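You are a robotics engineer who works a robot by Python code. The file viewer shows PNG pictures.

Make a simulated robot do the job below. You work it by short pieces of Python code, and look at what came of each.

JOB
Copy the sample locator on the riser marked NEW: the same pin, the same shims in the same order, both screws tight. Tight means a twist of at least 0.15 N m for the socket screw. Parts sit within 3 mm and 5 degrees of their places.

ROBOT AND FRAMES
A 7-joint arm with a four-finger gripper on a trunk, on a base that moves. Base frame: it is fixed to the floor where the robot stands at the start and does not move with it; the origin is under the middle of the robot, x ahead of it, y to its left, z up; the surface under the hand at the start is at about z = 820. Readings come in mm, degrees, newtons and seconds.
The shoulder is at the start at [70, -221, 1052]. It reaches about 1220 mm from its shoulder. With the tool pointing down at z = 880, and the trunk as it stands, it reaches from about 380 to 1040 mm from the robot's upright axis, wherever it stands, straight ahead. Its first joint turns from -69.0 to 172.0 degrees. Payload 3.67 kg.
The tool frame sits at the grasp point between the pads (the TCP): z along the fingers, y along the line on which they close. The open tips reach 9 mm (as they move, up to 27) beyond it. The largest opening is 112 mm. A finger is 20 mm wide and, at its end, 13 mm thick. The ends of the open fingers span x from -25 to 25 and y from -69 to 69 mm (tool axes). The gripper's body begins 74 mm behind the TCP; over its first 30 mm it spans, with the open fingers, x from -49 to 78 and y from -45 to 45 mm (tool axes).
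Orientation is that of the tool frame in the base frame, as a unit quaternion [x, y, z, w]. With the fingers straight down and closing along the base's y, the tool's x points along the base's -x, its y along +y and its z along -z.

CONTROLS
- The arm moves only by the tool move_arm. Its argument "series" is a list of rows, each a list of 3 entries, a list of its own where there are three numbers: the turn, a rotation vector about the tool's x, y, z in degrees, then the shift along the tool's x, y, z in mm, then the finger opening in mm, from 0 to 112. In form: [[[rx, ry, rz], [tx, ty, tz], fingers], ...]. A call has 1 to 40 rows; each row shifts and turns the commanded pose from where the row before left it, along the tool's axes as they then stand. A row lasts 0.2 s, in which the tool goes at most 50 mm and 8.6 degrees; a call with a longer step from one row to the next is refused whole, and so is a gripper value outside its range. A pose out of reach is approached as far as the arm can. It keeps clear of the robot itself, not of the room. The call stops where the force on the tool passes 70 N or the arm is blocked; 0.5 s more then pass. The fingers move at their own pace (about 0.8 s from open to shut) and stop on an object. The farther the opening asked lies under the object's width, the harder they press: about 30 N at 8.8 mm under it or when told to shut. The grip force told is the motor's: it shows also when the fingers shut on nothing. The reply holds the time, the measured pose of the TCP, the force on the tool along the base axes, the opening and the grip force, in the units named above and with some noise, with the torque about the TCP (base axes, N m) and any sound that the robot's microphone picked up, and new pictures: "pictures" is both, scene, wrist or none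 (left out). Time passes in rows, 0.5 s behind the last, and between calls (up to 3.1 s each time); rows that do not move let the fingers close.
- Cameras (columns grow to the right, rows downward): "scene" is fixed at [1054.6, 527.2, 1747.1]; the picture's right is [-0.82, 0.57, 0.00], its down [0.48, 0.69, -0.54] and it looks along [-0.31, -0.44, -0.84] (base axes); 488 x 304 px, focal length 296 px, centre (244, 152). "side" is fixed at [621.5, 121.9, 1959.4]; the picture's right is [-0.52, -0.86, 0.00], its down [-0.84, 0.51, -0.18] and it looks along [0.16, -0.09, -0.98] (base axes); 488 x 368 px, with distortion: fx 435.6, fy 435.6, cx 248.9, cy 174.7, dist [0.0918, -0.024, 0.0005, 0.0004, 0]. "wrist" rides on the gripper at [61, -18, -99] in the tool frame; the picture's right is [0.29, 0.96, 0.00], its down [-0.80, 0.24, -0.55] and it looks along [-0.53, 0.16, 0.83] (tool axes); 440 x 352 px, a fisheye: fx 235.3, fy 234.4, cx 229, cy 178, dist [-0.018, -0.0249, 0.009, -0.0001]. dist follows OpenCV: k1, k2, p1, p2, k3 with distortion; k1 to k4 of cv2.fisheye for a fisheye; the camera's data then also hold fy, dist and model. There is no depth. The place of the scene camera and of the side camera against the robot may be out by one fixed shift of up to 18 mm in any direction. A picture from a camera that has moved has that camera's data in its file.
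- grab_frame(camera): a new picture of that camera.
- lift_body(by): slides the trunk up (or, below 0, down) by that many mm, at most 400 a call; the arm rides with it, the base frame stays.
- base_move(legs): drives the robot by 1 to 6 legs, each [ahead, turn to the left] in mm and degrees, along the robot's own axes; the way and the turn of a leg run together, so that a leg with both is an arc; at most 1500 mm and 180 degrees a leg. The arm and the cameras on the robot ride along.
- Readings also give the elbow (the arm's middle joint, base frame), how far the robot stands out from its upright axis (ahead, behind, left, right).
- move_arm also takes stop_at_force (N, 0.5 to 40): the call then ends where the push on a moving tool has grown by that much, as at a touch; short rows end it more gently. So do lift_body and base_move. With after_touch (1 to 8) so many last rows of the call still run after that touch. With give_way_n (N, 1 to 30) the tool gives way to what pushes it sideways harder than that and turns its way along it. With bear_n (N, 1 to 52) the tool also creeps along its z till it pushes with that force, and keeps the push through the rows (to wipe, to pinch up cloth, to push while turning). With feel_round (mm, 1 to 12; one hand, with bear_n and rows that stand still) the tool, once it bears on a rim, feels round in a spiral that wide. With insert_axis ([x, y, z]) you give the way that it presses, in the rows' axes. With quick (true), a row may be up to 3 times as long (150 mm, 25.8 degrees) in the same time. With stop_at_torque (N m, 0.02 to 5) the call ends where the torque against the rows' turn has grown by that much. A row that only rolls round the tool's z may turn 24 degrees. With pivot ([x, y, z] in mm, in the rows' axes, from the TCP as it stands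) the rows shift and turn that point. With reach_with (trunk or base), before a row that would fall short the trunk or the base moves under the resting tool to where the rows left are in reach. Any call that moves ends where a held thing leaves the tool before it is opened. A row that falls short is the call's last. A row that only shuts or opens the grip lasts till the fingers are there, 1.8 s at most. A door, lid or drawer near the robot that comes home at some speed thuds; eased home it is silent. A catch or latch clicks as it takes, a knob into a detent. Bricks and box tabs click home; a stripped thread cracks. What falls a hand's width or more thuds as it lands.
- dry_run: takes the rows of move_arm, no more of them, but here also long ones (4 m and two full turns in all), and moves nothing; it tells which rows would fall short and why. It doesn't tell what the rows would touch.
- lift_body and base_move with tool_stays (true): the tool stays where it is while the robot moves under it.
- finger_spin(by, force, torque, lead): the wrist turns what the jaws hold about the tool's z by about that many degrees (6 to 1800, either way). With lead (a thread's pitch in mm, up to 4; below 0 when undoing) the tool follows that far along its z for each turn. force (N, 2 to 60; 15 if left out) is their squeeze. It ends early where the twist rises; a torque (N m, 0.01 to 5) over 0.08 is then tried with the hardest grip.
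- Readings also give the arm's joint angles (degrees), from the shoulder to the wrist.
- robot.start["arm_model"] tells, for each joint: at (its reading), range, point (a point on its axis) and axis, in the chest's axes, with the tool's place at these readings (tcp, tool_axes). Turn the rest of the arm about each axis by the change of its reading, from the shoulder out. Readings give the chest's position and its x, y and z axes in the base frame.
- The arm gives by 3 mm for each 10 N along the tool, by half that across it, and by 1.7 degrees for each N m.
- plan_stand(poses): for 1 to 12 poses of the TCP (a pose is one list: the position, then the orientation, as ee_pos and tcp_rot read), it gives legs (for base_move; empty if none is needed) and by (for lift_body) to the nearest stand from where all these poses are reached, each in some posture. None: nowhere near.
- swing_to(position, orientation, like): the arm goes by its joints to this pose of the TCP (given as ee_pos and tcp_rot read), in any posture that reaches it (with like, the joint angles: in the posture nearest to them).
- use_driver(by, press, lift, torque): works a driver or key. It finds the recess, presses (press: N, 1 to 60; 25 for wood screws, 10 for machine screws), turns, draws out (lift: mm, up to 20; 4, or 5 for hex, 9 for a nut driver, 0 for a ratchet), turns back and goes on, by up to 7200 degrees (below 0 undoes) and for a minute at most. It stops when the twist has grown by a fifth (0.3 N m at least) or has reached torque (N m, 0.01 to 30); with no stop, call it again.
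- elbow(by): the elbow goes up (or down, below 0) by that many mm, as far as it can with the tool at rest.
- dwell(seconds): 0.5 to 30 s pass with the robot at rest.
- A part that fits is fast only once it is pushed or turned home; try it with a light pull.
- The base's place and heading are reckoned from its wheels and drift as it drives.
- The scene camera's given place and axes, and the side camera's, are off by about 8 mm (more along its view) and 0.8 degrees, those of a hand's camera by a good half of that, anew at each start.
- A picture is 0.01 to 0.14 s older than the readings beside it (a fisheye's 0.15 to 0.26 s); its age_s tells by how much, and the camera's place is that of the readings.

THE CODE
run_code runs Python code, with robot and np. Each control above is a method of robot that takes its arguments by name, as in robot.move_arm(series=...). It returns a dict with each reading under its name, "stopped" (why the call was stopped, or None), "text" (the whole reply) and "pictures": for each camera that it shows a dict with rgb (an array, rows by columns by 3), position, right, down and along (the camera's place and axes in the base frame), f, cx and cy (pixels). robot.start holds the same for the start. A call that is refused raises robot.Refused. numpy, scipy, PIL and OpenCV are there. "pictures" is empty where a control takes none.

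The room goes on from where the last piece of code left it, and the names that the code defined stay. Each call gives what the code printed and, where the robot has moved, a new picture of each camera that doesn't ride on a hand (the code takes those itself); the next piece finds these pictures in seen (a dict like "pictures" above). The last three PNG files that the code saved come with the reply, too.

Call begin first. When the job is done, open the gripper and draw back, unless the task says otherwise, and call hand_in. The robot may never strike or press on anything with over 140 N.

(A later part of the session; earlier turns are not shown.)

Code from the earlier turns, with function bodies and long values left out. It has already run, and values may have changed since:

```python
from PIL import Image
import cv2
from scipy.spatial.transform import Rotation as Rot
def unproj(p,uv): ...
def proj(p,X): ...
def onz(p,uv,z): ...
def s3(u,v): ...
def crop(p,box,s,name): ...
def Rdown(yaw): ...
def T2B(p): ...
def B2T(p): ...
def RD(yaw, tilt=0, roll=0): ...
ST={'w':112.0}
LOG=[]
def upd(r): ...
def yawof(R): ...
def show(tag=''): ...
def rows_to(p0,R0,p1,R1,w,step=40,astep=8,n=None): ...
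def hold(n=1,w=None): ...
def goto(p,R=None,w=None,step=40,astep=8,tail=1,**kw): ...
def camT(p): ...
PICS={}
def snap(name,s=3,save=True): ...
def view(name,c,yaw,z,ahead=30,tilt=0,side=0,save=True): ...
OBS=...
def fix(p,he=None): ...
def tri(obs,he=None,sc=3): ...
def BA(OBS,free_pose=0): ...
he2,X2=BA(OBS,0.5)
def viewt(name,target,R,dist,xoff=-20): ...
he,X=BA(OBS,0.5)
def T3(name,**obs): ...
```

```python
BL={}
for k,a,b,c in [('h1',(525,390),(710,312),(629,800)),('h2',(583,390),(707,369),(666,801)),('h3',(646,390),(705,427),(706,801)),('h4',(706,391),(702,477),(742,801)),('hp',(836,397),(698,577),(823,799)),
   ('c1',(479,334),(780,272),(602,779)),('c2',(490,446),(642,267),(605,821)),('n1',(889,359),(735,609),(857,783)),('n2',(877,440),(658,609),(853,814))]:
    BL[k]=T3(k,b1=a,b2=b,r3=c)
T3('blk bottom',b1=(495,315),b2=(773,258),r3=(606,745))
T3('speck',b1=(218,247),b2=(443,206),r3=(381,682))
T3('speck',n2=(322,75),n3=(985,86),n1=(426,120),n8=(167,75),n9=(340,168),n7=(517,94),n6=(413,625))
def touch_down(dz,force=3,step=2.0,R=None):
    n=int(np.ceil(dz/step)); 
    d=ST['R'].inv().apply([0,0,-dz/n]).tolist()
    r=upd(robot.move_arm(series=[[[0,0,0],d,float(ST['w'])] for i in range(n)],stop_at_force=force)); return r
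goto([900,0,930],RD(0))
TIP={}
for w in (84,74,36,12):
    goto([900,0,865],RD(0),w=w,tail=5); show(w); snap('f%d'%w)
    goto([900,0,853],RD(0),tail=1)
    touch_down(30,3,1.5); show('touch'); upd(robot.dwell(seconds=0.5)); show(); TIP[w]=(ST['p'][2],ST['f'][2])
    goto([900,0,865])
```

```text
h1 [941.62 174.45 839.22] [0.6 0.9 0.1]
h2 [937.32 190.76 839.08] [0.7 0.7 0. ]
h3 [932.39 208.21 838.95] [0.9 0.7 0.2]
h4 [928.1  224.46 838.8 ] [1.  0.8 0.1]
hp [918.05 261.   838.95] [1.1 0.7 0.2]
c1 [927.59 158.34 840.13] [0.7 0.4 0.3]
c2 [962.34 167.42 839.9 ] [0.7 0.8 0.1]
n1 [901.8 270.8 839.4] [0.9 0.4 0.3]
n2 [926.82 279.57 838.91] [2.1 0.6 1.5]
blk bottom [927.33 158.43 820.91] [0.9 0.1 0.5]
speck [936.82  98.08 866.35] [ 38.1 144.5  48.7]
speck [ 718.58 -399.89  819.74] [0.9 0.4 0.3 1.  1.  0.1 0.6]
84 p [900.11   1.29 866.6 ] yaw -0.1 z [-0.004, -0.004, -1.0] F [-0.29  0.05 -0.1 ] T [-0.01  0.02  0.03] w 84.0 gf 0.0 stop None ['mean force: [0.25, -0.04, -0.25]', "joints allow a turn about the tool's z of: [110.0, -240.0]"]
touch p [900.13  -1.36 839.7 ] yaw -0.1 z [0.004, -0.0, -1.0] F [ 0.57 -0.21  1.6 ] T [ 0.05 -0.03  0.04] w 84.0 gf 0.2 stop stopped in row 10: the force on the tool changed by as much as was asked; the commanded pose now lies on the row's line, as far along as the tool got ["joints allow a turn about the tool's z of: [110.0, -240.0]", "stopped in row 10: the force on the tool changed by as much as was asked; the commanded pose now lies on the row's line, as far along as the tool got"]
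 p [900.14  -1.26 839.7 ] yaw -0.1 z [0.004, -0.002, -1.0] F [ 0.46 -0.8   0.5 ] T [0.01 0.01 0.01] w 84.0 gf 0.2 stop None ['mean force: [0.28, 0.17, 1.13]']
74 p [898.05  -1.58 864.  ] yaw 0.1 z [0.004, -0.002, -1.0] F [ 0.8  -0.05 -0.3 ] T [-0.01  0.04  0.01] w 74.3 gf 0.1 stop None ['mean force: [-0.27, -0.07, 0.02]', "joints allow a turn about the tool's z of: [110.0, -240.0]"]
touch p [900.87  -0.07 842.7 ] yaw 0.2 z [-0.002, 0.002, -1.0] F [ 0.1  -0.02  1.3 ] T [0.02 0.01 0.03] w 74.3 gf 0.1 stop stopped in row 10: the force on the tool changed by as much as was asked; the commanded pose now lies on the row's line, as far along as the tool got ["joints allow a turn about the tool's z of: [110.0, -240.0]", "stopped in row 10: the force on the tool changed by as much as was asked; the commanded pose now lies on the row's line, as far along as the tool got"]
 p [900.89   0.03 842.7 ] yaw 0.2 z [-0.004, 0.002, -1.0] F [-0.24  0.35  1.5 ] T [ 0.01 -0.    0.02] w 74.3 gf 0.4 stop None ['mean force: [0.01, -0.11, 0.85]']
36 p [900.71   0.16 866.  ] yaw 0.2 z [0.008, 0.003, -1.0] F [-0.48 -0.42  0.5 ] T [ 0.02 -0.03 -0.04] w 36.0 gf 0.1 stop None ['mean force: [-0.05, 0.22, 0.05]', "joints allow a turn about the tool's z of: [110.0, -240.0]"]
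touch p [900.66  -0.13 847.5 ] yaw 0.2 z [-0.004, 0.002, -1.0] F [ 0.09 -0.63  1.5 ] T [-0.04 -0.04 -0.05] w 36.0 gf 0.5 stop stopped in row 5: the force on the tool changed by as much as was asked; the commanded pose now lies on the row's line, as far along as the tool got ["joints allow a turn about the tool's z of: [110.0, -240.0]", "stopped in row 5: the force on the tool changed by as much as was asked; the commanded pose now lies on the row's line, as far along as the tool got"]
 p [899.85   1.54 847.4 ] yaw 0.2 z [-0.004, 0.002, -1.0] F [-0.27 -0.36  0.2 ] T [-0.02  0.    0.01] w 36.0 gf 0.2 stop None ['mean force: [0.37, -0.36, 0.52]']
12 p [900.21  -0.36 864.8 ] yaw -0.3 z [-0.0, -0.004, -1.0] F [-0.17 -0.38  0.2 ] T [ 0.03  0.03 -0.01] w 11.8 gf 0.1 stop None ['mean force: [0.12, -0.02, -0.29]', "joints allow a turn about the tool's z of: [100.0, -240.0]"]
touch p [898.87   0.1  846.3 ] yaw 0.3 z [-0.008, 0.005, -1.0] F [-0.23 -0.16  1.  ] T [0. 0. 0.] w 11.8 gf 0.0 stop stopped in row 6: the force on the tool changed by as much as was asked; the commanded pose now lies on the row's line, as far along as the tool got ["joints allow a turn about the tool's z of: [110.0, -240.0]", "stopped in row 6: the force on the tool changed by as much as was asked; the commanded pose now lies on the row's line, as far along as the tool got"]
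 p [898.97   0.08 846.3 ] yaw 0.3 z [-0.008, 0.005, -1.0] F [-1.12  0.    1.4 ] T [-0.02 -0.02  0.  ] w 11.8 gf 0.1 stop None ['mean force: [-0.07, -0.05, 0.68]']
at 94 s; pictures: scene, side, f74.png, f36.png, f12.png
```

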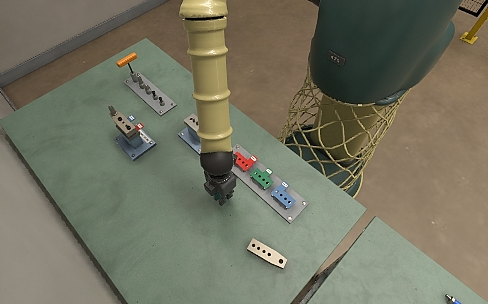

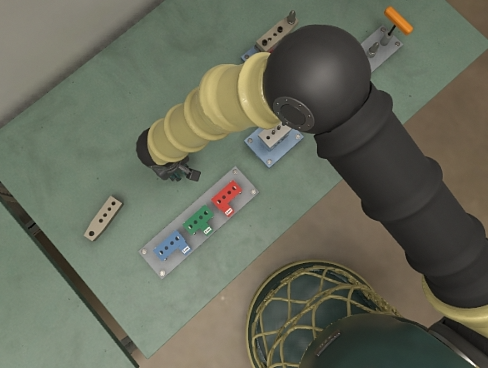

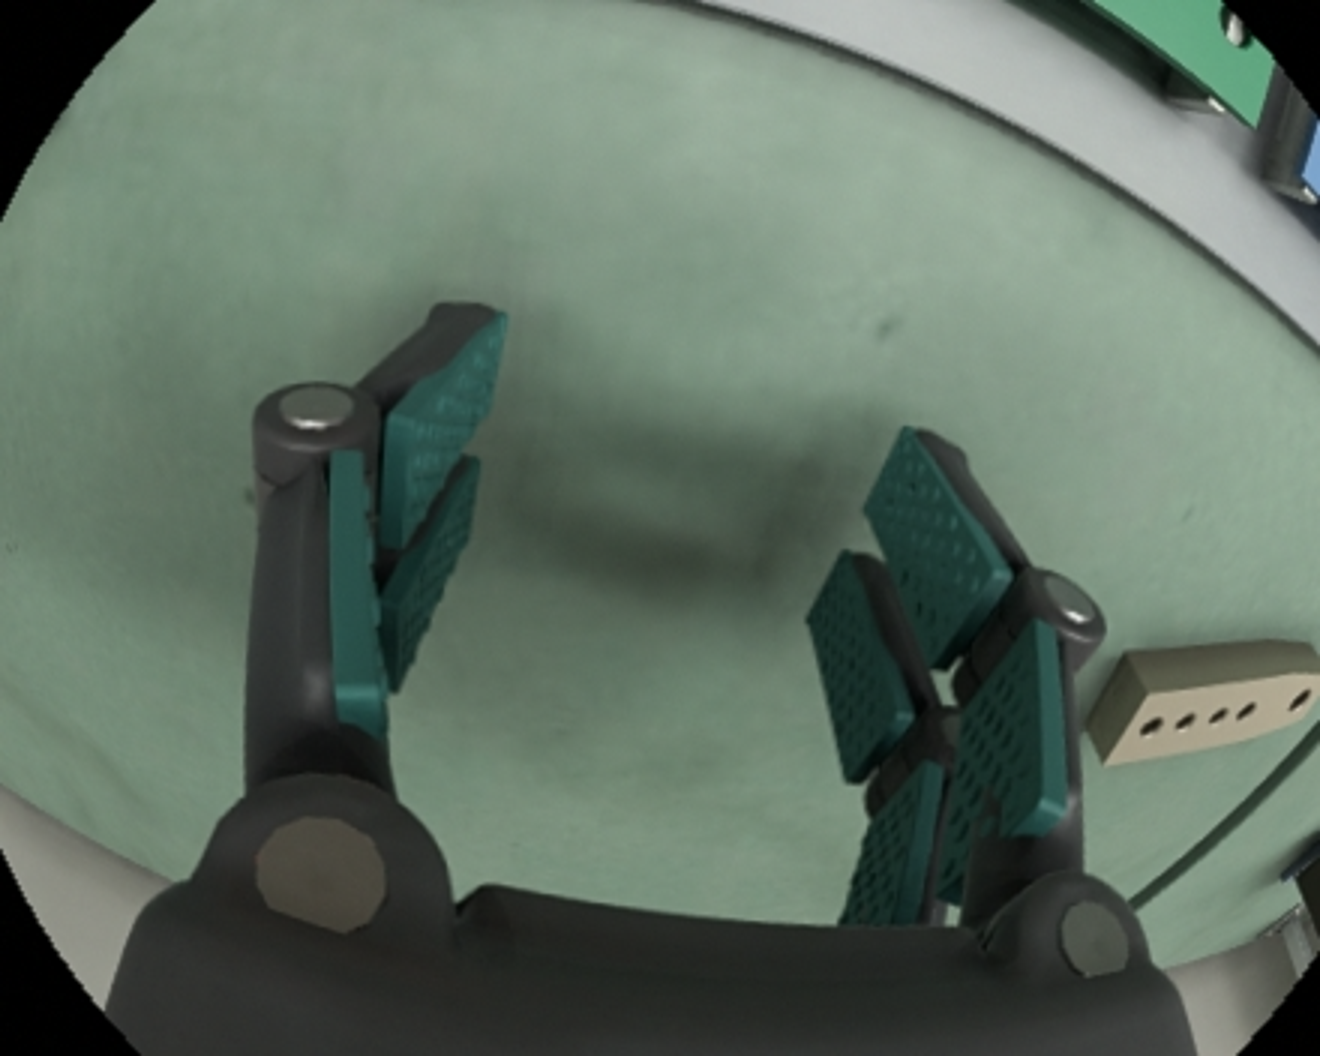

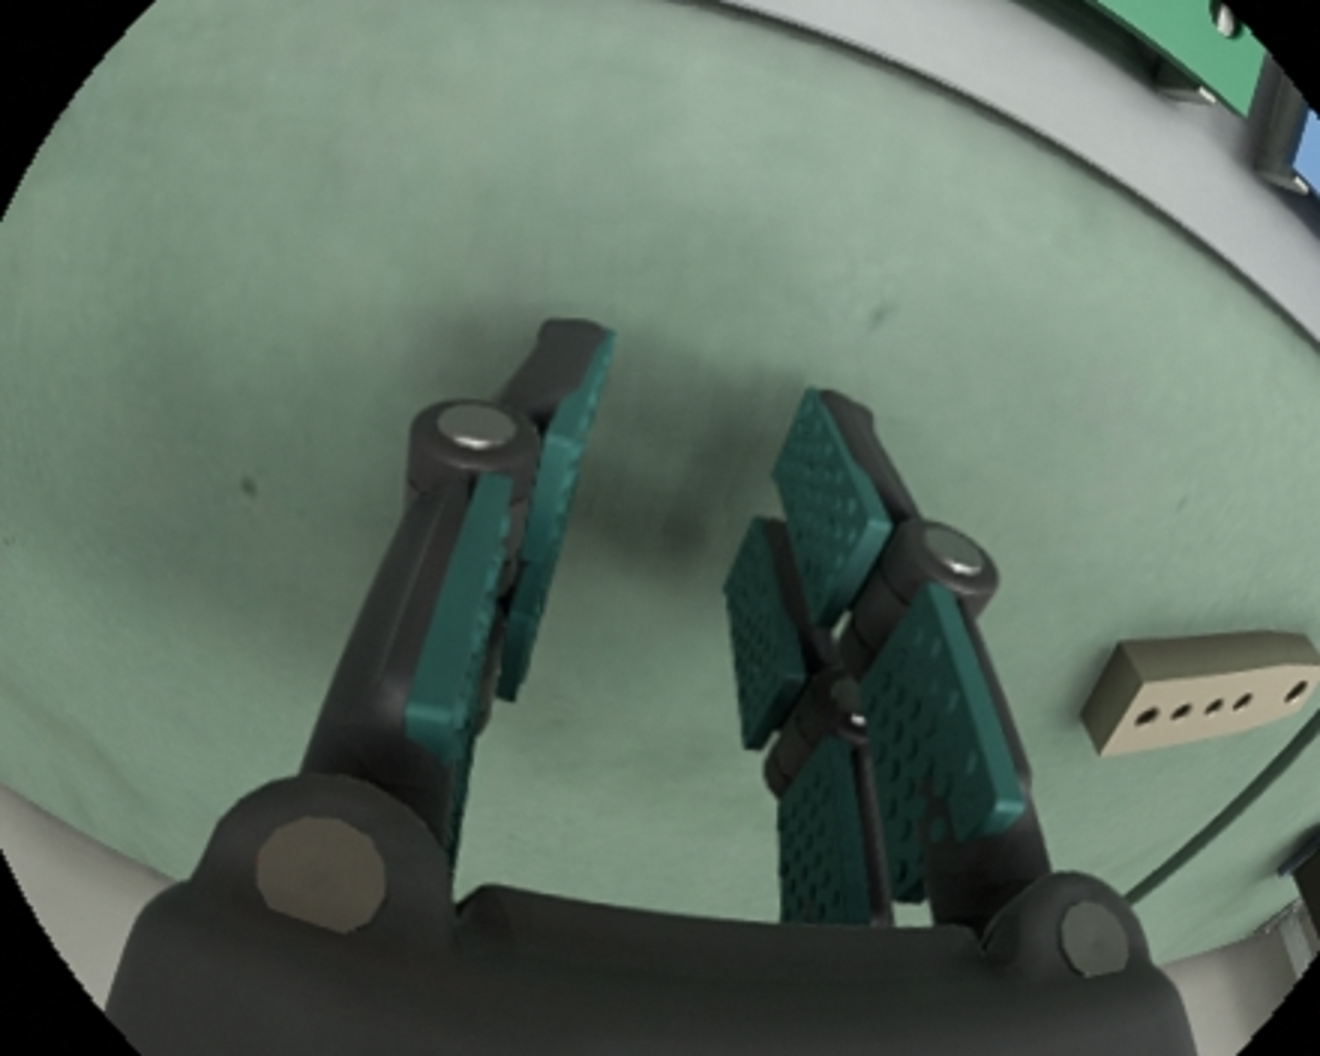

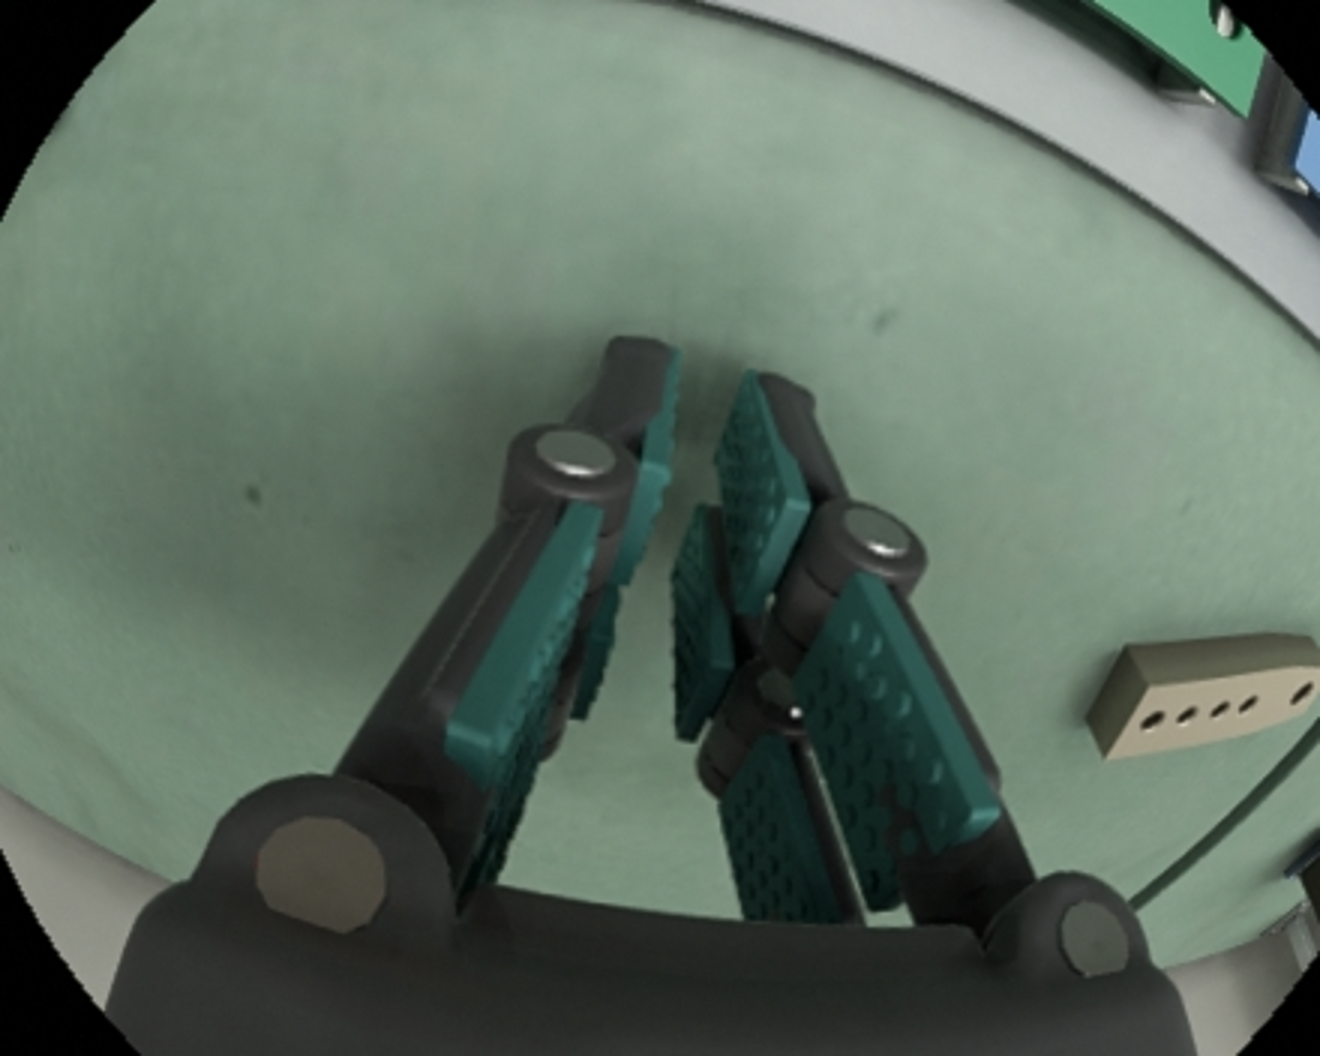

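```python
def toolcam(p):
    q=fix(p); R=p['R']; o=dict(q)
    o['position']=R.inv().apply(q['position']-p['tcp'])
    for k in ('right','down','along'): o[k]=R.inv().apply(q[k])
    return o
def onplane(p,uv,ax,val,sc=3):
    uv=(np.atleast_2d(np.array(uv,float))+.5)/sc-.5
    d=unproj(p,uv); t=(val-p['position'][ax])/d[:,ax]
    return p['position']+d*t[:,None]
for n,w,zt,pts in [('f74',74.3,22.7,[(908,428),(864,510),(846,551),(807,618),(507,315),(490,417),(479,458)]),('f36',36,27.4,[(810,389),(772,472),(756,520),(724,588),(616,332)]),('f12',11.8,26.3,[(749,371),(714,457),(698,506),(671,575),(682,350)])]:
    c=toolcam(PICS[n]); print(n,c['position']); print(onplane(c,pts,2,zt)); print(onplane(c,pts[:4],1,w/2))
def servo(p,R=None,tol=0.35,atol=0.25,it=6,verbose=False,**kw):
    if R is None: R=ST['Rc']
    p=np.array(p,float); ST['Rc']=R; ST['pc']=p
    for i in range(it):
        e=p-ST['p']; rv=(ST['R'].inv()*R).as_rotvec(degrees=True)
        if verbose: print('  e',e,rv)
        if np.linalg.norm(e)<tol and np.linalg.norm(rv)<atol: break
        upd(robot.move_arm(series=rows_to(ST['p'],ST['R'],p,R,ST['w'])+hold(2),**kw))
    return p-ST['p']
goto([880,0,900],RD(0),w=88,tail=2)
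servo([880,0,900],verbose=True,it=8)
servo([881,0,900],verbose=True,it=8)
```

```text
f74 [ 63.17 -18.93 -93.33]
[[ 22.55  37.54  22.7 ]
 [  3.07  36.86  22.7 ]
 [ -7.29  37.47  22.7 ]
 [-26.62  36.71  22.7 ]
 [ 22.34 -38.29  22.7 ]
 [  2.05 -37.76  22.7 ]
 [ -7.16 -38.52  22.7 ]]
[[ 22.82  37.15  21.9 ]
 [  2.76  37.15  23.3 ]
 [ -6.88  37.15  22.04]
 [-27.33  37.15  23.62]]
f36 [ 65.15 -19.12 -94.93]
[[ 24.    18.28  27.4 ]
 [  4.85  17.62  27.4 ]
 [ -6.9   18.47  27.4 ]
 [-25.97  17.89  27.4 ]
 [ 24.22 -19.38  27.4 ]]
[[ 24.31  18.    26.49]
 [  4.23  18.    28.65]
 [ -6.    18.    25.88]
 [-26.26  18.    27.78]]
f12 [ 64.55 -18.13 -93.96]
[[ 23.7    6.98  26.3 ]
 [  4.78   6.43  26.3 ]
 [ -6.82   6.85  26.3 ]
 [-25.29   6.57  26.3 ]
 [ 24.01  -5.83  26.3 ]]
[[ 25.46   5.9   21.12]
 [  6.08   5.9   23.69]
 [ -4.12   5.9   21.75]
 [-22.85   5.9   23.05]]
  e [ 1.   -0.42  0.9 ] [0.33 0.15 0.28]
  e [-0.2   0.21  0.5 ] [-0.23 -0.02 -0.17]
  e [-0.3   1.85 -1.2 ] [-0.23 -0.02 -0.17]
  e [ 0.29 -1.    1.5 ] [ 0.47 -0.07 -0.06]
  e [ 0.28 -1.61 -1.4 ] [-0.23 -0.02  0.41]
  e [-0.88  0.94  0.9 ] [-0.22 -0.14 -0.06]
  e [-0.05  0.48  0.4 ] [ 0.2   0.36 -0.17]
  e [-0.48 -0.76 -0.9 ] [-0.23 -0.02 -0.06]
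  e [1.69 0.65 0.3 ] [-0.11 -0.01 -0.06]
  e [ 1.16 -0.57  0.4 ] [ 0.59 -0.18 -0.06]
  e [-0.47 -0.58 -0.2 ] [-0.14  0.22  0.28]
  e [-0.52 -0.87 -0.3 ] [0.   0.   0.05]
  e [0.32 0.91 0.4 ] [ 0.    0.   -0.06]
  e [0.32 0.91 0.4 ] [ 0.    0.   -0.06]
  e [ 0.39 -1.45  0.9 ] [ 0.    0.   -0.06]
  e [-1.58  1.66 -3.  ] [ 0.    0.   -0.06]
at 107 s; pictures: scene, side
```

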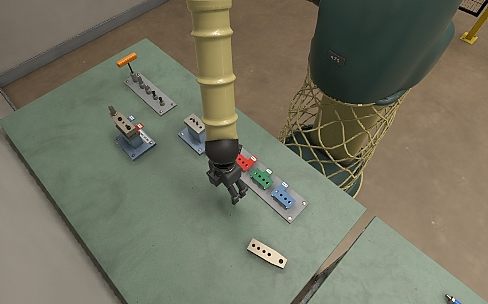

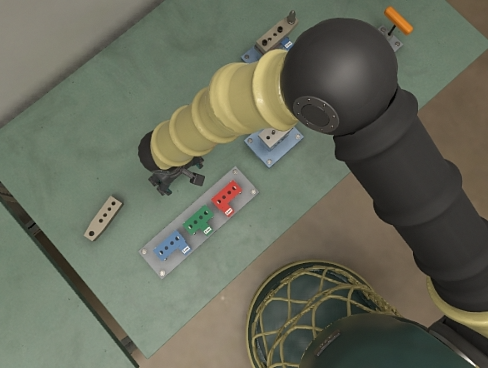

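```python
def st(): return np.r_[ST['p'],(RD(0).inv()*ST['R']).as_rotvec(degrees=True)]
for i in range(8):
    upd(robot.move_arm(series=hold(2))); print(st(),ST['r']['joint angles'],ST['r']['chest position'],ST['r']['t'])
for i in range(3):
    upd(robot.dwell(seconds=1)); print('d',st(),ST['r']['joint angles'])
for i in range(10):
    upd(robot.move_arm(series=[[[0,0,0],[0.5,0,0],88]]+hold(1))); print('x',st(),ST['r']['joint angles'])
print(robot.dry_run(series=hold(1))['text'])
```

```text
[879.7    0.9  898.4    0.     0.     0.06] [129.9, -2.6, 23.8, 107.5, -35.6, -29.2, 49.6] [203.2, 38.0, 1217.6] 107.2
[879.79   0.89 898.3    0.     0.     0.06] [129.9, -2.6, 23.8, 107.5, -35.6, -29.2, 49.6] [203.3, 38.0, 1217.6] 107.7
[879.79   0.89 898.3    0.     0.     0.06] [129.9, -2.6, 23.8, 107.5, -35.6, -29.2, 49.6] [203.3, 38.1, 1217.6] 108.2
[879.7    0.9  898.3    0.     0.     0.06] [129.9, -2.6, 23.8, 107.5, -35.6, -29.2, 49.6] [203.3, 38.1, 1217.6] 108.7
[879.7    0.9  898.3    0.     0.     0.06] [129.9, -2.6, 23.8, 107.5, -35.6, -29.2, 49.6] [203.3, 38.1, 1217.6] 109.2
[879.7    0.9  898.3    0.     0.     0.06] [129.9, -2.6, 23.8, 107.5, -35.6, -29.2, 49.6] [203.3, 38.1, 1217.6] 109.7
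[879.7    0.9  898.3    0.     0.     0.06] [129.9, -2.6, 23.8, 107.5, -35.6, -29.2, 49.6] [203.3, 38.1, 1217.6] 110.2
[879.7    0.9  898.3    0.     0.     0.06] [129.9, -2.6, 23.8, 107.5, -35.6, -29.2, 49.6] [203.3, 38.1, 1217.6] 110.7
d [879.7    0.9  898.3    0.     0.     0.06] [129.9, -2.6, 23.8, 107.5, -35.6, -29.2, 49.6]
d [879.7    0.9  898.3    0.     0.     0.06] [129.9, -2.6, 23.8, 107.5, -35.6, -29.2, 49.6]
d [879.7    0.9  898.3    0.     0.     0.06] [129.9, -2.6, 23.8, 107.5, -35.6, -29.2, 49.6]
x [879.7    0.9  898.3    0.     0.     0.06] [129.9, -2.6, 23.8, 107.5, -35.6, -29.2, 49.6]
x [879.2    1.5  898.1    0.     0.     0.06] [129.9, -2.6, 23.8, 107.5, -35.6, -29.1, 49.7]
x [878.45   1.34 897.5    0.     0.     0.06] [130.0, -2.7, 23.8, 107.7, -35.6, -28.9, 49.8]
x [878.45   1.34 897.5    0.     0.     0.06] [130.0, -2.7, 23.8, 107.7, -35.6, -29.0, 49.8]
x [878.44   1.24 897.5    0.     0.     0.06] [130.0, -2.7, 23.8, 107.7, -35.6, -29.0, 49.8]
x [877.2    1.16 898.2    0.     0.     0.06] [130.1, -2.7, 23.8, 107.9, -35.5, -28.9, 49.8]
x [876.8    1.75 897.8    0.     0.     0.06] [130.1, -2.8, 23.8, 107.9, -35.5, -28.8, 49.9]
x [876.94   0.3  898.6    0.     0.     0.06] [130.1, -2.7, 23.7, 108.1, -35.5, -28.7, 49.8]
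x [877.16   0.97 898.9    0.     0.     0.06] [130.2, -2.8, 23.7, 108.1, -35.5, -28.7, 49.9]
x [877.16   0.97 898.9    0.     0.     0.06] [130.2, -2.8, 23.7, 108.1, -35.5, -28.7, 49.9]
every row is in reach
at 119 s; pictures: scene, side
```

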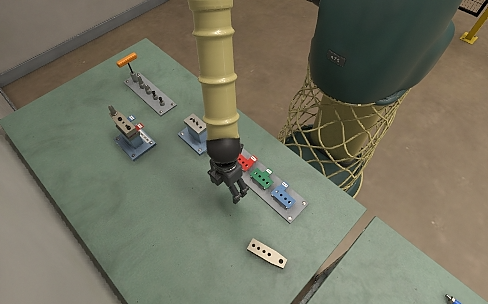

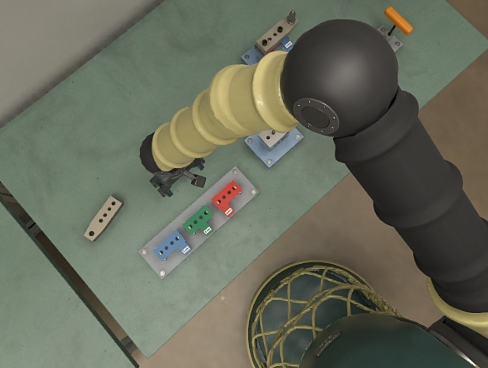

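```python
CAMP=np.array([61.04,-17.53,-99.48]); 
# camera mount from the start data (exact pose there)
w0=robot.start['pictures']['wrist']; R0=Rot.from_quat([0,1,0,0])
ls=[]
for n,p in PICS.items():
    ls.append(np.r_[p['R'].inv().apply(p['position']-p['tcp']),p['R'].inv().apply([p['right'],p['down'],p['along']]).ravel()])
m=np.median(ls,axis=0); print(m.round(4).tolist())
CAMP=m[:3]; CAMR=Rot.from_matrix(m[3:].reshape(3,3).T)
def snap(name,s=3,save=True,navg=1):
    ims=[]
    for i in range(navg):
        r=robot.grab_frame(camera='wrist'); ims.append(r['pictures']['wrist']['rgb'].astype(float))
    p=camT(r['pictures']['wrist']); p['rgb']=np.mean(ims,0).round().astype(np.uint8)
    Rc=Rot.from_matrix(np.array([p['right'],p['down'],p['along']]).T); p['R']=Rc*CAMR.inv(); p['tcp']=p['position']-p['R'].apply(CAMP); PICS[name]=p
    if save: Image.fromarray(p['rgb']).resize((440*s,352*s),Image.BICUBIC).save(name+'.png')
    return p
EC={'p':ST['p'].copy(),'R':ST['R']}
def resync(): EC['p']=ST['p'].copy(); EC['R']=ST['R']
def goto(p,R=None,w=None,step=40,astep=8,tail=1,free=True,**kw):
    if R is None: R=ST['Rc']
    if w is not None: ST['w']=w
    p=np.array(p,float)
    rows=rows_to(EC['p'],EC['R'],p,R,ST['w'],step,astep)+hold(tail)
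    ST['Rc']=R; ST['pc']=p
    while rows:
        r=upd(robot.move_arm(series=rows[:40],**kw)); rows=rows[40:]
        if r['stopped'] or 'short' in r['text']: print('STOPPED',r['stopped'], [l for l in r['text'].split('\n') if 'short' in l]); resync(); return r
    g=0.3 if free else 0
    EC['p']=p+g*(ST['p']-p); EC['R']=R*Rot.from_rotvec(g*(R.inv()*ST['R']).as_rotvec())
    return r
def servo(p,R=None,tol=0.7,atol=0.4,it=6,ztol=1.0,verbose=False,**kw):
    if R is None: R=ST['Rc']
    p=np.array(p,float)
    for i in range(it):
        e=p-ST['p']; rv=(ST['R'].inv()*R).as_rotvec(degrees=True)
        if verbose: print('  e',e,rv)
        if np.linalg.norm(e[:2])<tol and abs(e[2])<ztol and np.linalg.norm(rv)<atol: break
        r=goto(p,R,tail=2,**kw)
        if r['stopped']: break
    return p-ST['p']
def show(tag=''):
    r=ST['r']
    extra=[l for l in r['text'].split('\n') if not l.split(':')[0] in ('t','ee_pos','tcp_rot','ft_force','ft_torque','width','gripper_force','joint angles','elbow','trunk travel left (down, up)','robot x, y, heading','stands out','chest position','chest axes',"joints allow a turn about the tool's z of")]
    print(tag,'p',ST['p'],'yaw %.1f'%yawof(ST['R']),'z',ST['R'].apply([0,0,1]).round(3).tolist(),'F',ST['f'],'T',ST['tq'],'w',r['width'],'gf',r['gripper_force'],extra)
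from PIL import ImageDraw
def ortho(p,c,z,half=(40,55),s=10,name=None,marks=(),grid=10,raw=False):
    # top view at height z; picture: right = +v (or tool +y), down = +u
    q=p if raw else fix(p)
    us=c[0]+(np.arange(2*half[0]*s)+.5)/s-half[0]; vs=c[1]+(np.arange(2*half[1]*s)+.5)/s-half[1]
    U,V=np.meshgrid(us,vs,indexing='ij'); uv=proj(q,np.c_[U.ravel(),V.ravel(),np.full(U.size,z)]).astype(np.float32)
    im=cv2.remap(p['rgb'],uv[:,0].reshape(U.shape),uv[:,1].reshape(U.shape),cv2.INTER_CUBIC)
    I=Image.fromarray(im); d=ImageDraw.Draw(I)
    P=lambda u,v:((v-c[1]+half[1])*s,(u-c[0]+half[0])*s)
    if grid:
        for u in np.arange(np.ceil(us[0]/grid)*grid,us[-1],grid):
            d.text((2,P(u,0)[1]-5),'%d'%u,fill='yellow')
            for v in np.arange(np.ceil(vs[0]/grid)*grid,vs[-1],grid):
                x,y=P(u,v); d.line([x-3,y,x+3,y],fill='yellow'); d.line([x,y-3,x,y+3],fill='yellow')
        for v in np.arange(np.ceil(vs[0]/grid)*grid,vs[-1],grid): d.text((P(0,v)[0]-8,2),'%d'%v,fill='yellow')
    for u,v,r in marks:
        x,y=P(u,v); d.ellipse([x-r*s,y-r*s,x+r*s,y+r*s],outline='cyan')
    if name: I.save(name)
    return im
goto([766.6,-54.3,900],RD(0),w=83,tail=3); print(servo([766.6,-54.3,885],verbose=True)); show()
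p=snap('r4')
ortho(p,(766.6,-54.3),845,name='a.png',marks=[(766.6,-54.3+k,4.5) for k in (-26,-9,9,26)]);
```

```text
[61.191, -18.6443, -98.9256, 0.2881, 0.9576, 0.0003, -0.7975, 0.2401, -0.5535, -0.5301, 0.1598, 0.8328]
  e [  1.55   0.33 -17.7 ] [ 0.    0.   -0.06]
  e [ 1.45 -0.16  1.  ] [ 0.    0.   -0.06]
  e [ 1.26 -0.12  1.2 ] [ 0.    0.   -0.06]
  e [ 1.28 -0.02  1.2 ] [ 0.    0.   -0.06]
  e [-0.15  1.06 -0.8 ] [ 0.    0.   -0.06]
  e [-0.15  1.06 -0.4 ] [0.   0.   0.52]
[-1.26  0.04 -0.9 ]
 p [767.86 -54.34 885.9 ] yaw -0.1 z [0.0, 0.0, -1.0] F [-0.62 -0.6   0.5 ] T [0.03 0.   0.01] w 82.9 gf 0.0 ['mean force: [-0.1, -0.03, 0.08]']
at 125 s; pictures: scene, side, r4.png, a.png
```

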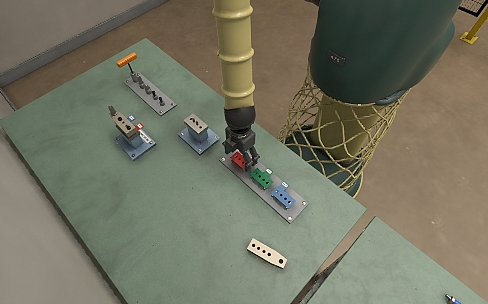

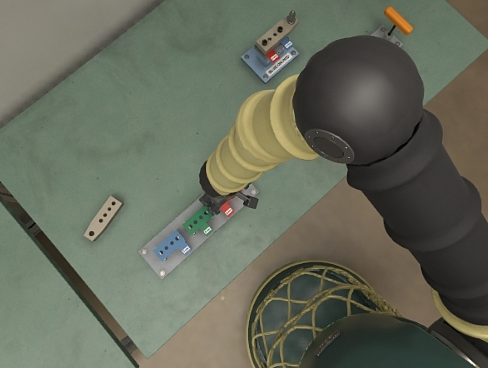

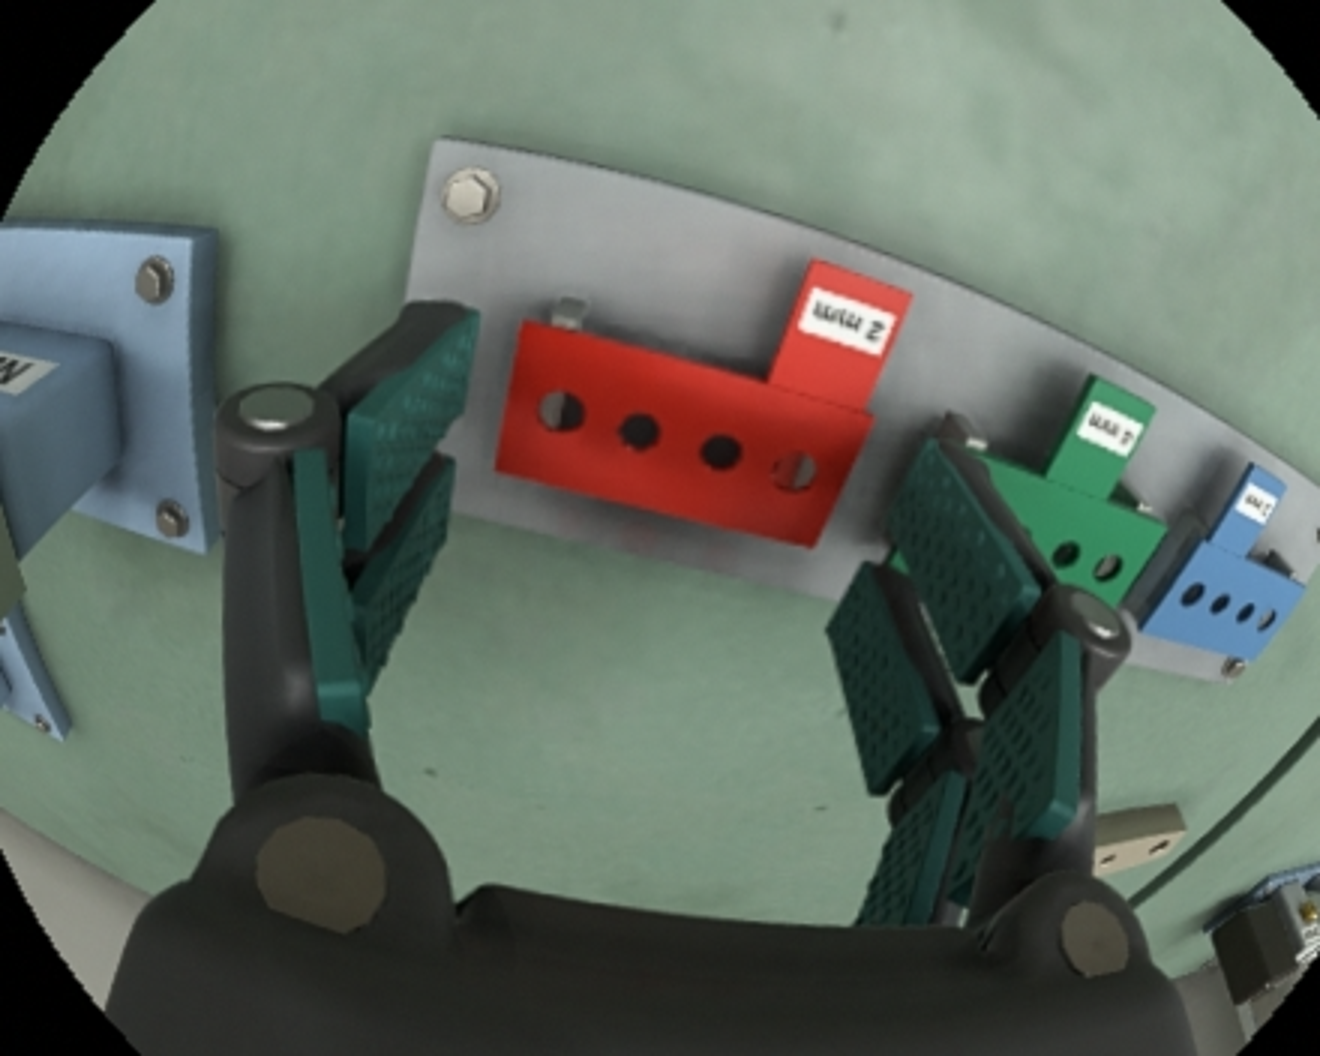

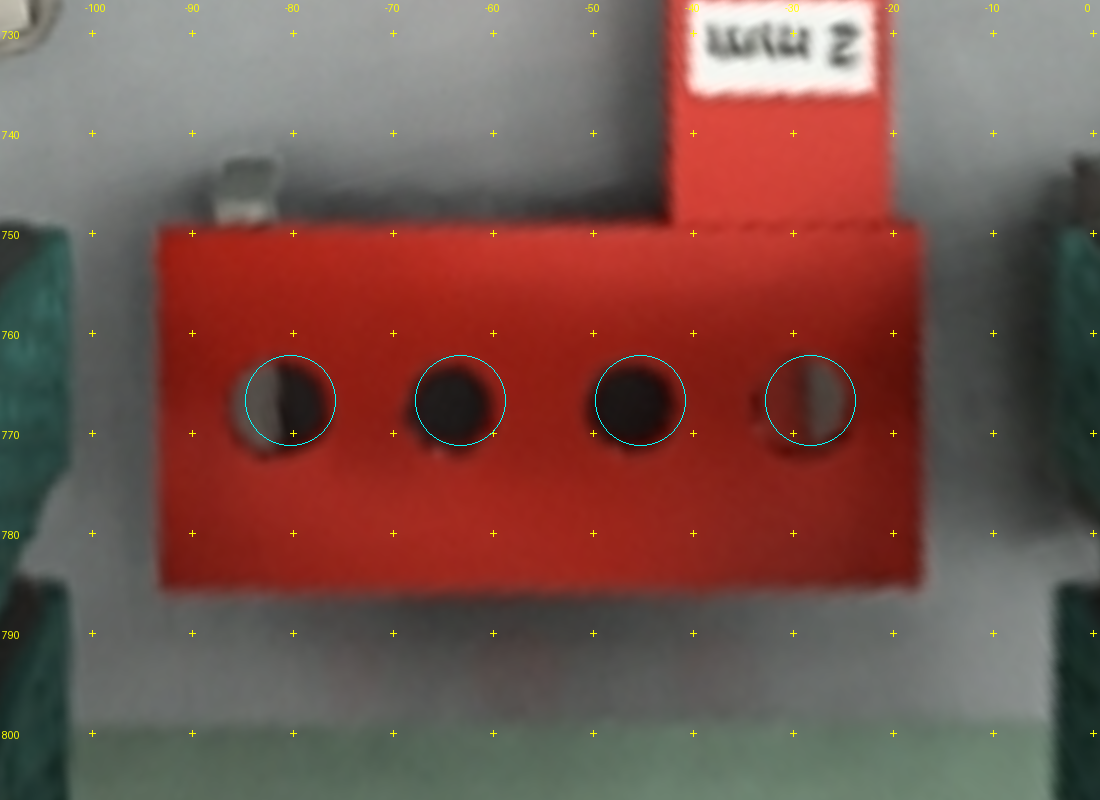

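```python
for n,l in zip(PICS,ls): print(n,l[:3],(CAMR.inv()*Rot.from_matrix(l[3:].reshape(3,3).T)).as_rotvec(degrees=True))
print(PICS['r4']['tcp'],ST['p'])
for i in range(6):
    r=upd(robot.move_arm(series=[[[0,0,0],[0,0.6*(1 if i<3 else -1),0],83]]+hold(2),pictures='wrist')); p=camT(r['pictures']['wrist']); q=snap('t',save=False)
    print(ST['p'],ST['R'].inv().apply(p['position']-ST['p']),q['tcp'],q['position']-p['position'])
```

```text
s1 [ 61.86 -16.71 -98.51] [ 0.17 -0.07 -0.13]
s2 [ 61.71 -16.45 -99.19] [0.08 0.08 0.11]
s3 [ 62.06 -17.93 -98.77] [-0.08  0.16  0.02]
k1 [ 59.11 -17.27 -97.7 ] [0.   0.06 0.11]
k2 [ 60.12 -19.13 -99.08] [ 0.07 -0.01  0.09]
t [ 61.04 -17.53 -99.48] [ 0.09 -0.1   0.08]
n1 [ 60.97 -17.64 -98.36] [-0.06  0.04 -0.2 ]
n2 [ 61.57 -17.62 -98.52] [-0.03 -0.04  0.23]
n3 [ 62.01 -17.04 -98.31] [-0.08 -0.08  0.07]
n4 [ 62.25 -18.89 -99.78] [ 0.   -0.11 -0.03]
n5 [ 60.56 -19.38 -99.67] [0.08 0.06 0.05]
n6 [ 61.94 -18.61 -99.02] [-0.12 -0.05  0.13]
n7 [ 60.25 -19.41 -99.56] [ 0.06 -0.1  -0.03]
n8 [  60.32  -18.67 -100.36] [-0.12  0.03 -0.09]
n9 [ 60.6  -19.01 -98.83] [ 0.02 -0.09 -0.08]
r1 [ 61.39 -18.98 -98.26] [-0.06  0.09  0.12]
r2 [  61.62  -17.29 -100.64] [0.05 0.02 0.03]
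r3 [  61.34  -18.32 -101.06] [-0.    0.02 -0.09]
b1 [ 60.6  -18.71 -97.92] [ 0.06  0.09 -0.21]
b2 [ 61.75 -19.41 -98.8 ] [-0.09  0.02  0.04]
f84 [ 59.48 -18.96 -98.47] [ 0.05  0.02 -0.05]
f74 [ 59.39 -19.1  -98.78] [-0.04  0.02 -0.05]
f36 [  61.37  -19.3  -100.38] [ 0.08  0.04 -0.08]
f12 [ 60.77 -18.31 -99.41] [-0.06  0.15 -0.07]
[767.02 -55.87 886.2 ] [767.86 -54.34 885.9 ]
[766.76 -54.24 884.6 ] [ 60.46 -18.55 -99.  ] [767.43 -54.07 884.66] [0. 0. 0.]
[766.81 -52.83 885.3 ] [ 61.91 -18.69 -99.6 ] [766.21 -52.78 886.07] [0. 0. 0.]
[766.81 -52.83 885.3 ] [ 61.91 -18.69 -99.5 ] [766.2  -52.77 885.96] [0. 0. 0.]
[766.8  -52.92 885.3 ] [ 61.89 -18.59 -99.6 ] [766.21 -52.76 886.07] [0. 0. 0.]
[766.81 -52.83 885.3 ] [ 61.91 -18.69 -99.6 ] [766.21 -52.77 886.07] [0. 0. 0.]
[768.64 -52.86 884.4 ] [ 62.82 -19.74 -99.  ] [767.05 -53.86 884.52] [0. 0. 0.]
at 129 s; pictures: scene, side
```

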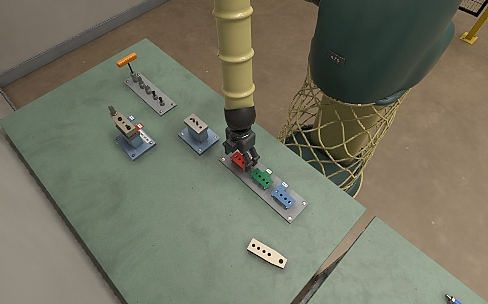

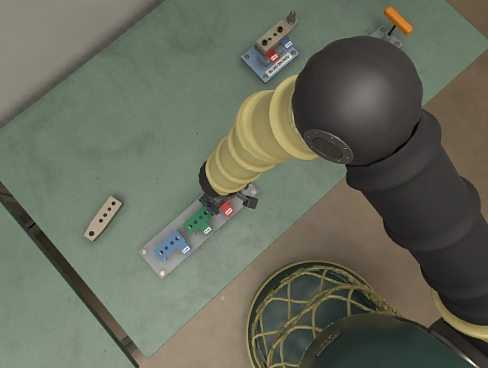

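```python
CAMP=np.mean(ls,axis=0)[:3]; print(CAMP)
def upd(r):
    ST['r']=r; ST['pe']=B2T(r['ee_pos']); ST['f']=B2T(r['ft_force']); ST['tq']=B2T(r['ft_torque'])
    q=snap('last',save=False); ST['p']=q['tcp']; ST['R']=q['R']
    LOG.append({k:v for k,v in r.items() if k!='pictures'})
    return r
upd(robot.dwell(seconds=0.5)); resync()
print(servo([767.2,-55.0,873],RD(0),verbose=True)); show()
p=snap('r5'); ortho(p,(767,-55),845.5,name='a.png',marks=[(767.2,-55+k,4.5) for k in (-26,-9,9,26)]);
```

```text
[ 61.   -18.32 -99.12]
  e [  0.36  -0.71 -11.32] [ 0.05  0.02 -0.05]
  e [ 0.62  1.56 -0.2 ] [ 0.08 -0.01 -0.08]
  e [ 0.97 -0.72 -0.1 ] [ 0.01 -0.08 -0.16]
  e [ 1.   -0.55 -0.21] [ 0.03 -0.08 -0.17]
  e [ 0.06  0.62 -0.15] [ 0.07 -0.05  0.38]
[ 0.06  0.62 -0.15]
 p [767.14 -55.62 873.15] yaw 0.4 z [-0.001, 0.001, -1.0] F [-0.05 -0.29  0.3 ] T [0.   0.   0.04] w 82.9 gf 0.1 ['mean force: [0.12, -0.02, 0.39]']
at 133 s; pictures: scene, side, r5.png, a.png
```

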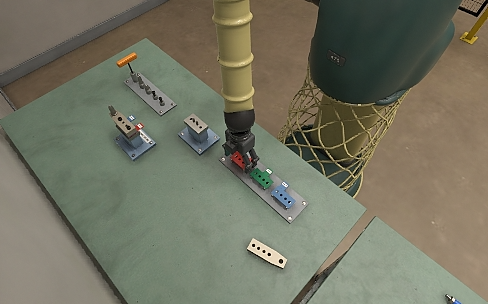

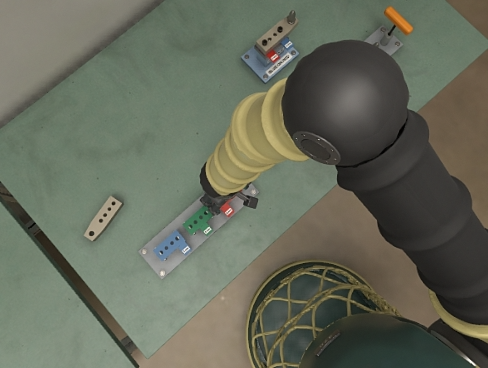

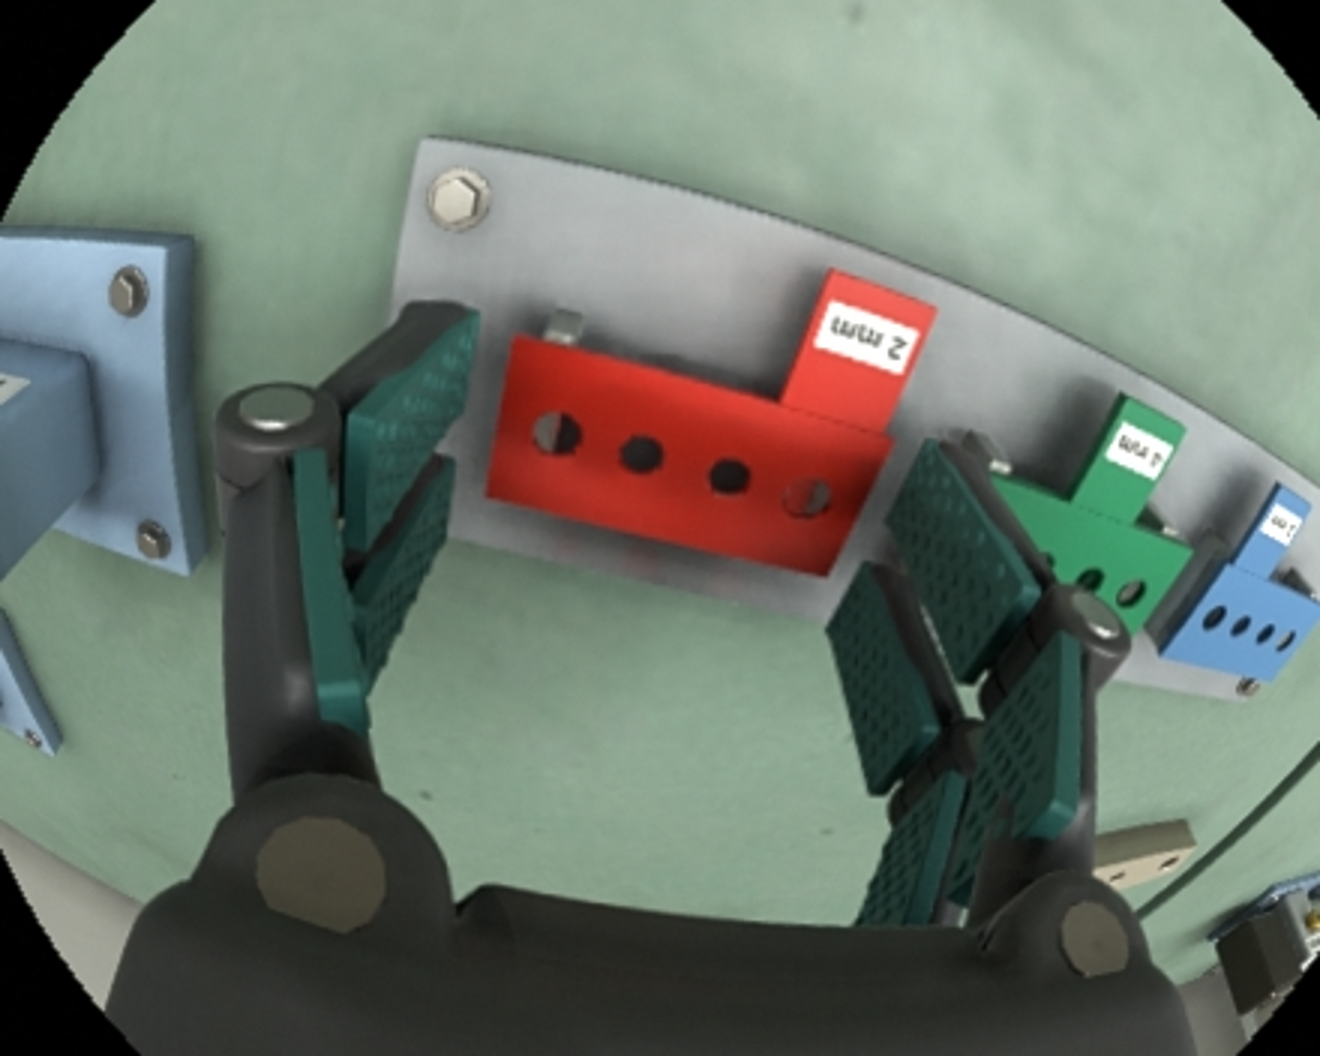

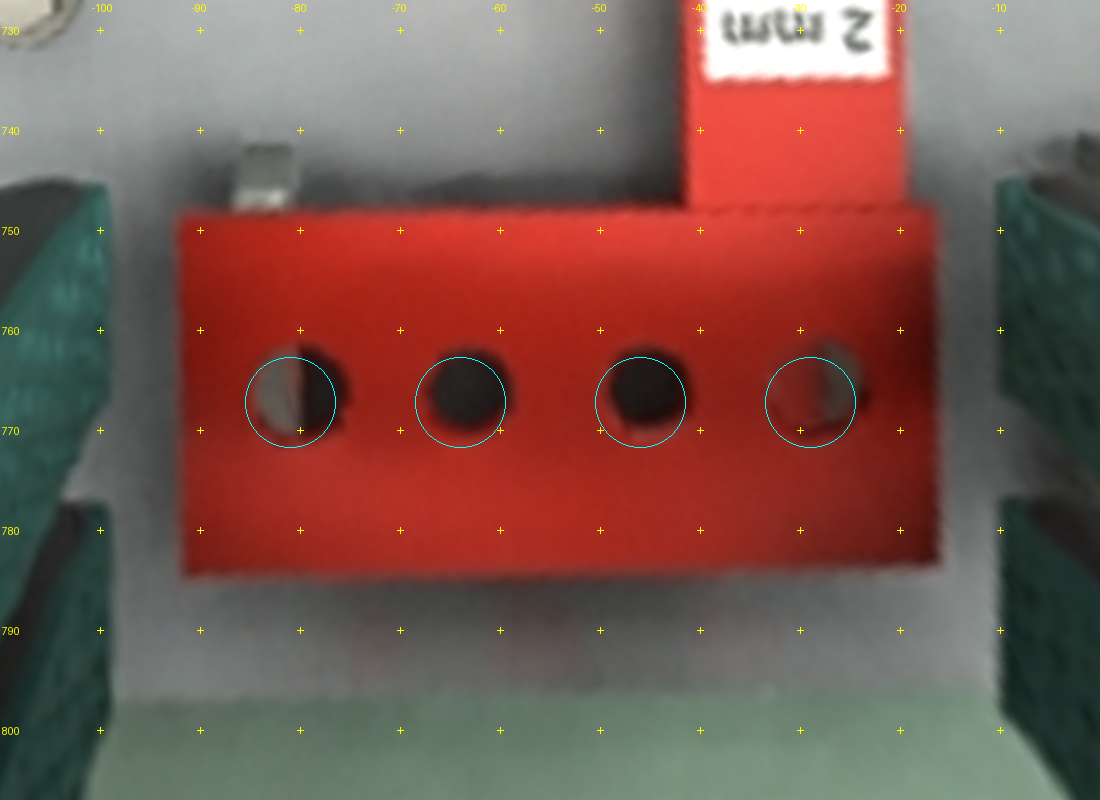

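```python
ref=PICS['r5']
def gray(im): return cv2.cvtColor(im,cv2.COLOR_RGB2GRAY).astype(np.float32)
def o_ref(rgb):
    q=dict(ref); q['rgb']=rgb; return ortho(q,(762,-55),845.5,half=(26,41),s=4,grid=0)[:,:,1].astype(np.float32)
base=o_ref(ref['rgb'])
cmd=np.zeros(2)
for i,d in enumerate([(0,0),(0,.4),(0,.4),(0,.4),(0,.4),(0,.4),(0,-.4),(0,-.4),(0,-.4),(.4,0),(.4,0),(.4,0),(.4,0),(-.4,0),(-.4,0),(-.4,0),(-.4,0),(-.4,0)]):
    upd(robot.move_arm(series=[[[0,0,0],[-d[0],d[1],0],83]]+hold(2))); cmd+=d
    M=np.eye(2,3,dtype=np.float32); cc,M=cv2.findTransformECC(base,o_ref(PICS['last']['rgb']),M,cv2.MOTION_TRANSLATION)
    print(cmd,'img',-M[::-1,2]/4,'cam',(ST['p']-ref['tcp']),'ee',(ST['pe']-ref['tcp']))
EC['p']=EC['p']+np.r_[cmd,0]
```

```text
[0. 0.] img [-0.25  0.26] cam [-0.08 -0.01  0.  ] ee [-0.3   0.75  0.85]
[0.  0.4] img [0.32 1.53] cam [0.48 0.65 0.4 ] ee [ 1.35  1.97 -0.25]
[0.  0.8] img [0.05 0.81] cam [0.48 0.66 0.4 ] ee [ 1.35  1.97 -0.25]
[0.  1.2] img [0.05 2.09] cam [ 1.76  2.07 -0.52] ee [0.55 2.63 0.35]
[0.  1.6] img [0.07 1.99] cam [ 1.78  2.17 -0.52] ee [0.57 2.73 0.35]
[0. 2.] img [-0.49  2.52] cam [ 0.61  2.14 -0.3 ] ee [ 0.3   2.88 -0.45]
[0.  1.6] img [0.07 2.41] cam [ 1.38  1.35 -0.31] ee [ 0.71  2.9  -0.85]
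[0.  1.2] img [0.08 2.24] cam [ 1.46  1.23 -0.31] ee [ 0.79  2.79 -0.85]
[0.  0.8] img [0.18 0.71] cam [ 0.69  1.28 -0.65] ee [0.53 1.41 0.25]
[0.4 0.8] img [0.21 1.24] cam [ 0.69  1.26 -0.65] ee [0.53 1.41 0.25]
[0.8 0.8] img [0.24 1.24] cam [ 0.7   1.26 -0.65] ee [0.55 1.51 0.25]
[1.2 0.8] img [0.22 1.2 ] cam [ 0.7   1.26 -0.65] ee [0.53 1.41 0.25]
[1.6 0.8] img [1.99 1.18] cam [2.77 0.92 1.23] ee [2.93 1.17 1.15]
[1.2 0.8] img [1.32 1.76] cam [2.31 2.3  0.51] ee [2.51 1.66 0.75]
[0.8 0.8] img [1.36 1.53] cam [2.38 2.19 0.3 ] ee [2.21 2.22 0.15]
[0.4 0.8] img [0.15 1.4 ] cam [0.13 1.86 0.59] ee [ 1.37  2.07 -0.25]
[0.  0.8] img [0.13 1.38] cam [0.11 1.87 0.59] ee [ 1.37  2.07 -0.35]
[-0.4  0.8] img [0.14 1.36] cam [0.1  1.77 0.59] ee [ 1.37  2.07 -0.35]
at 146 s; pictures: scene, side
```

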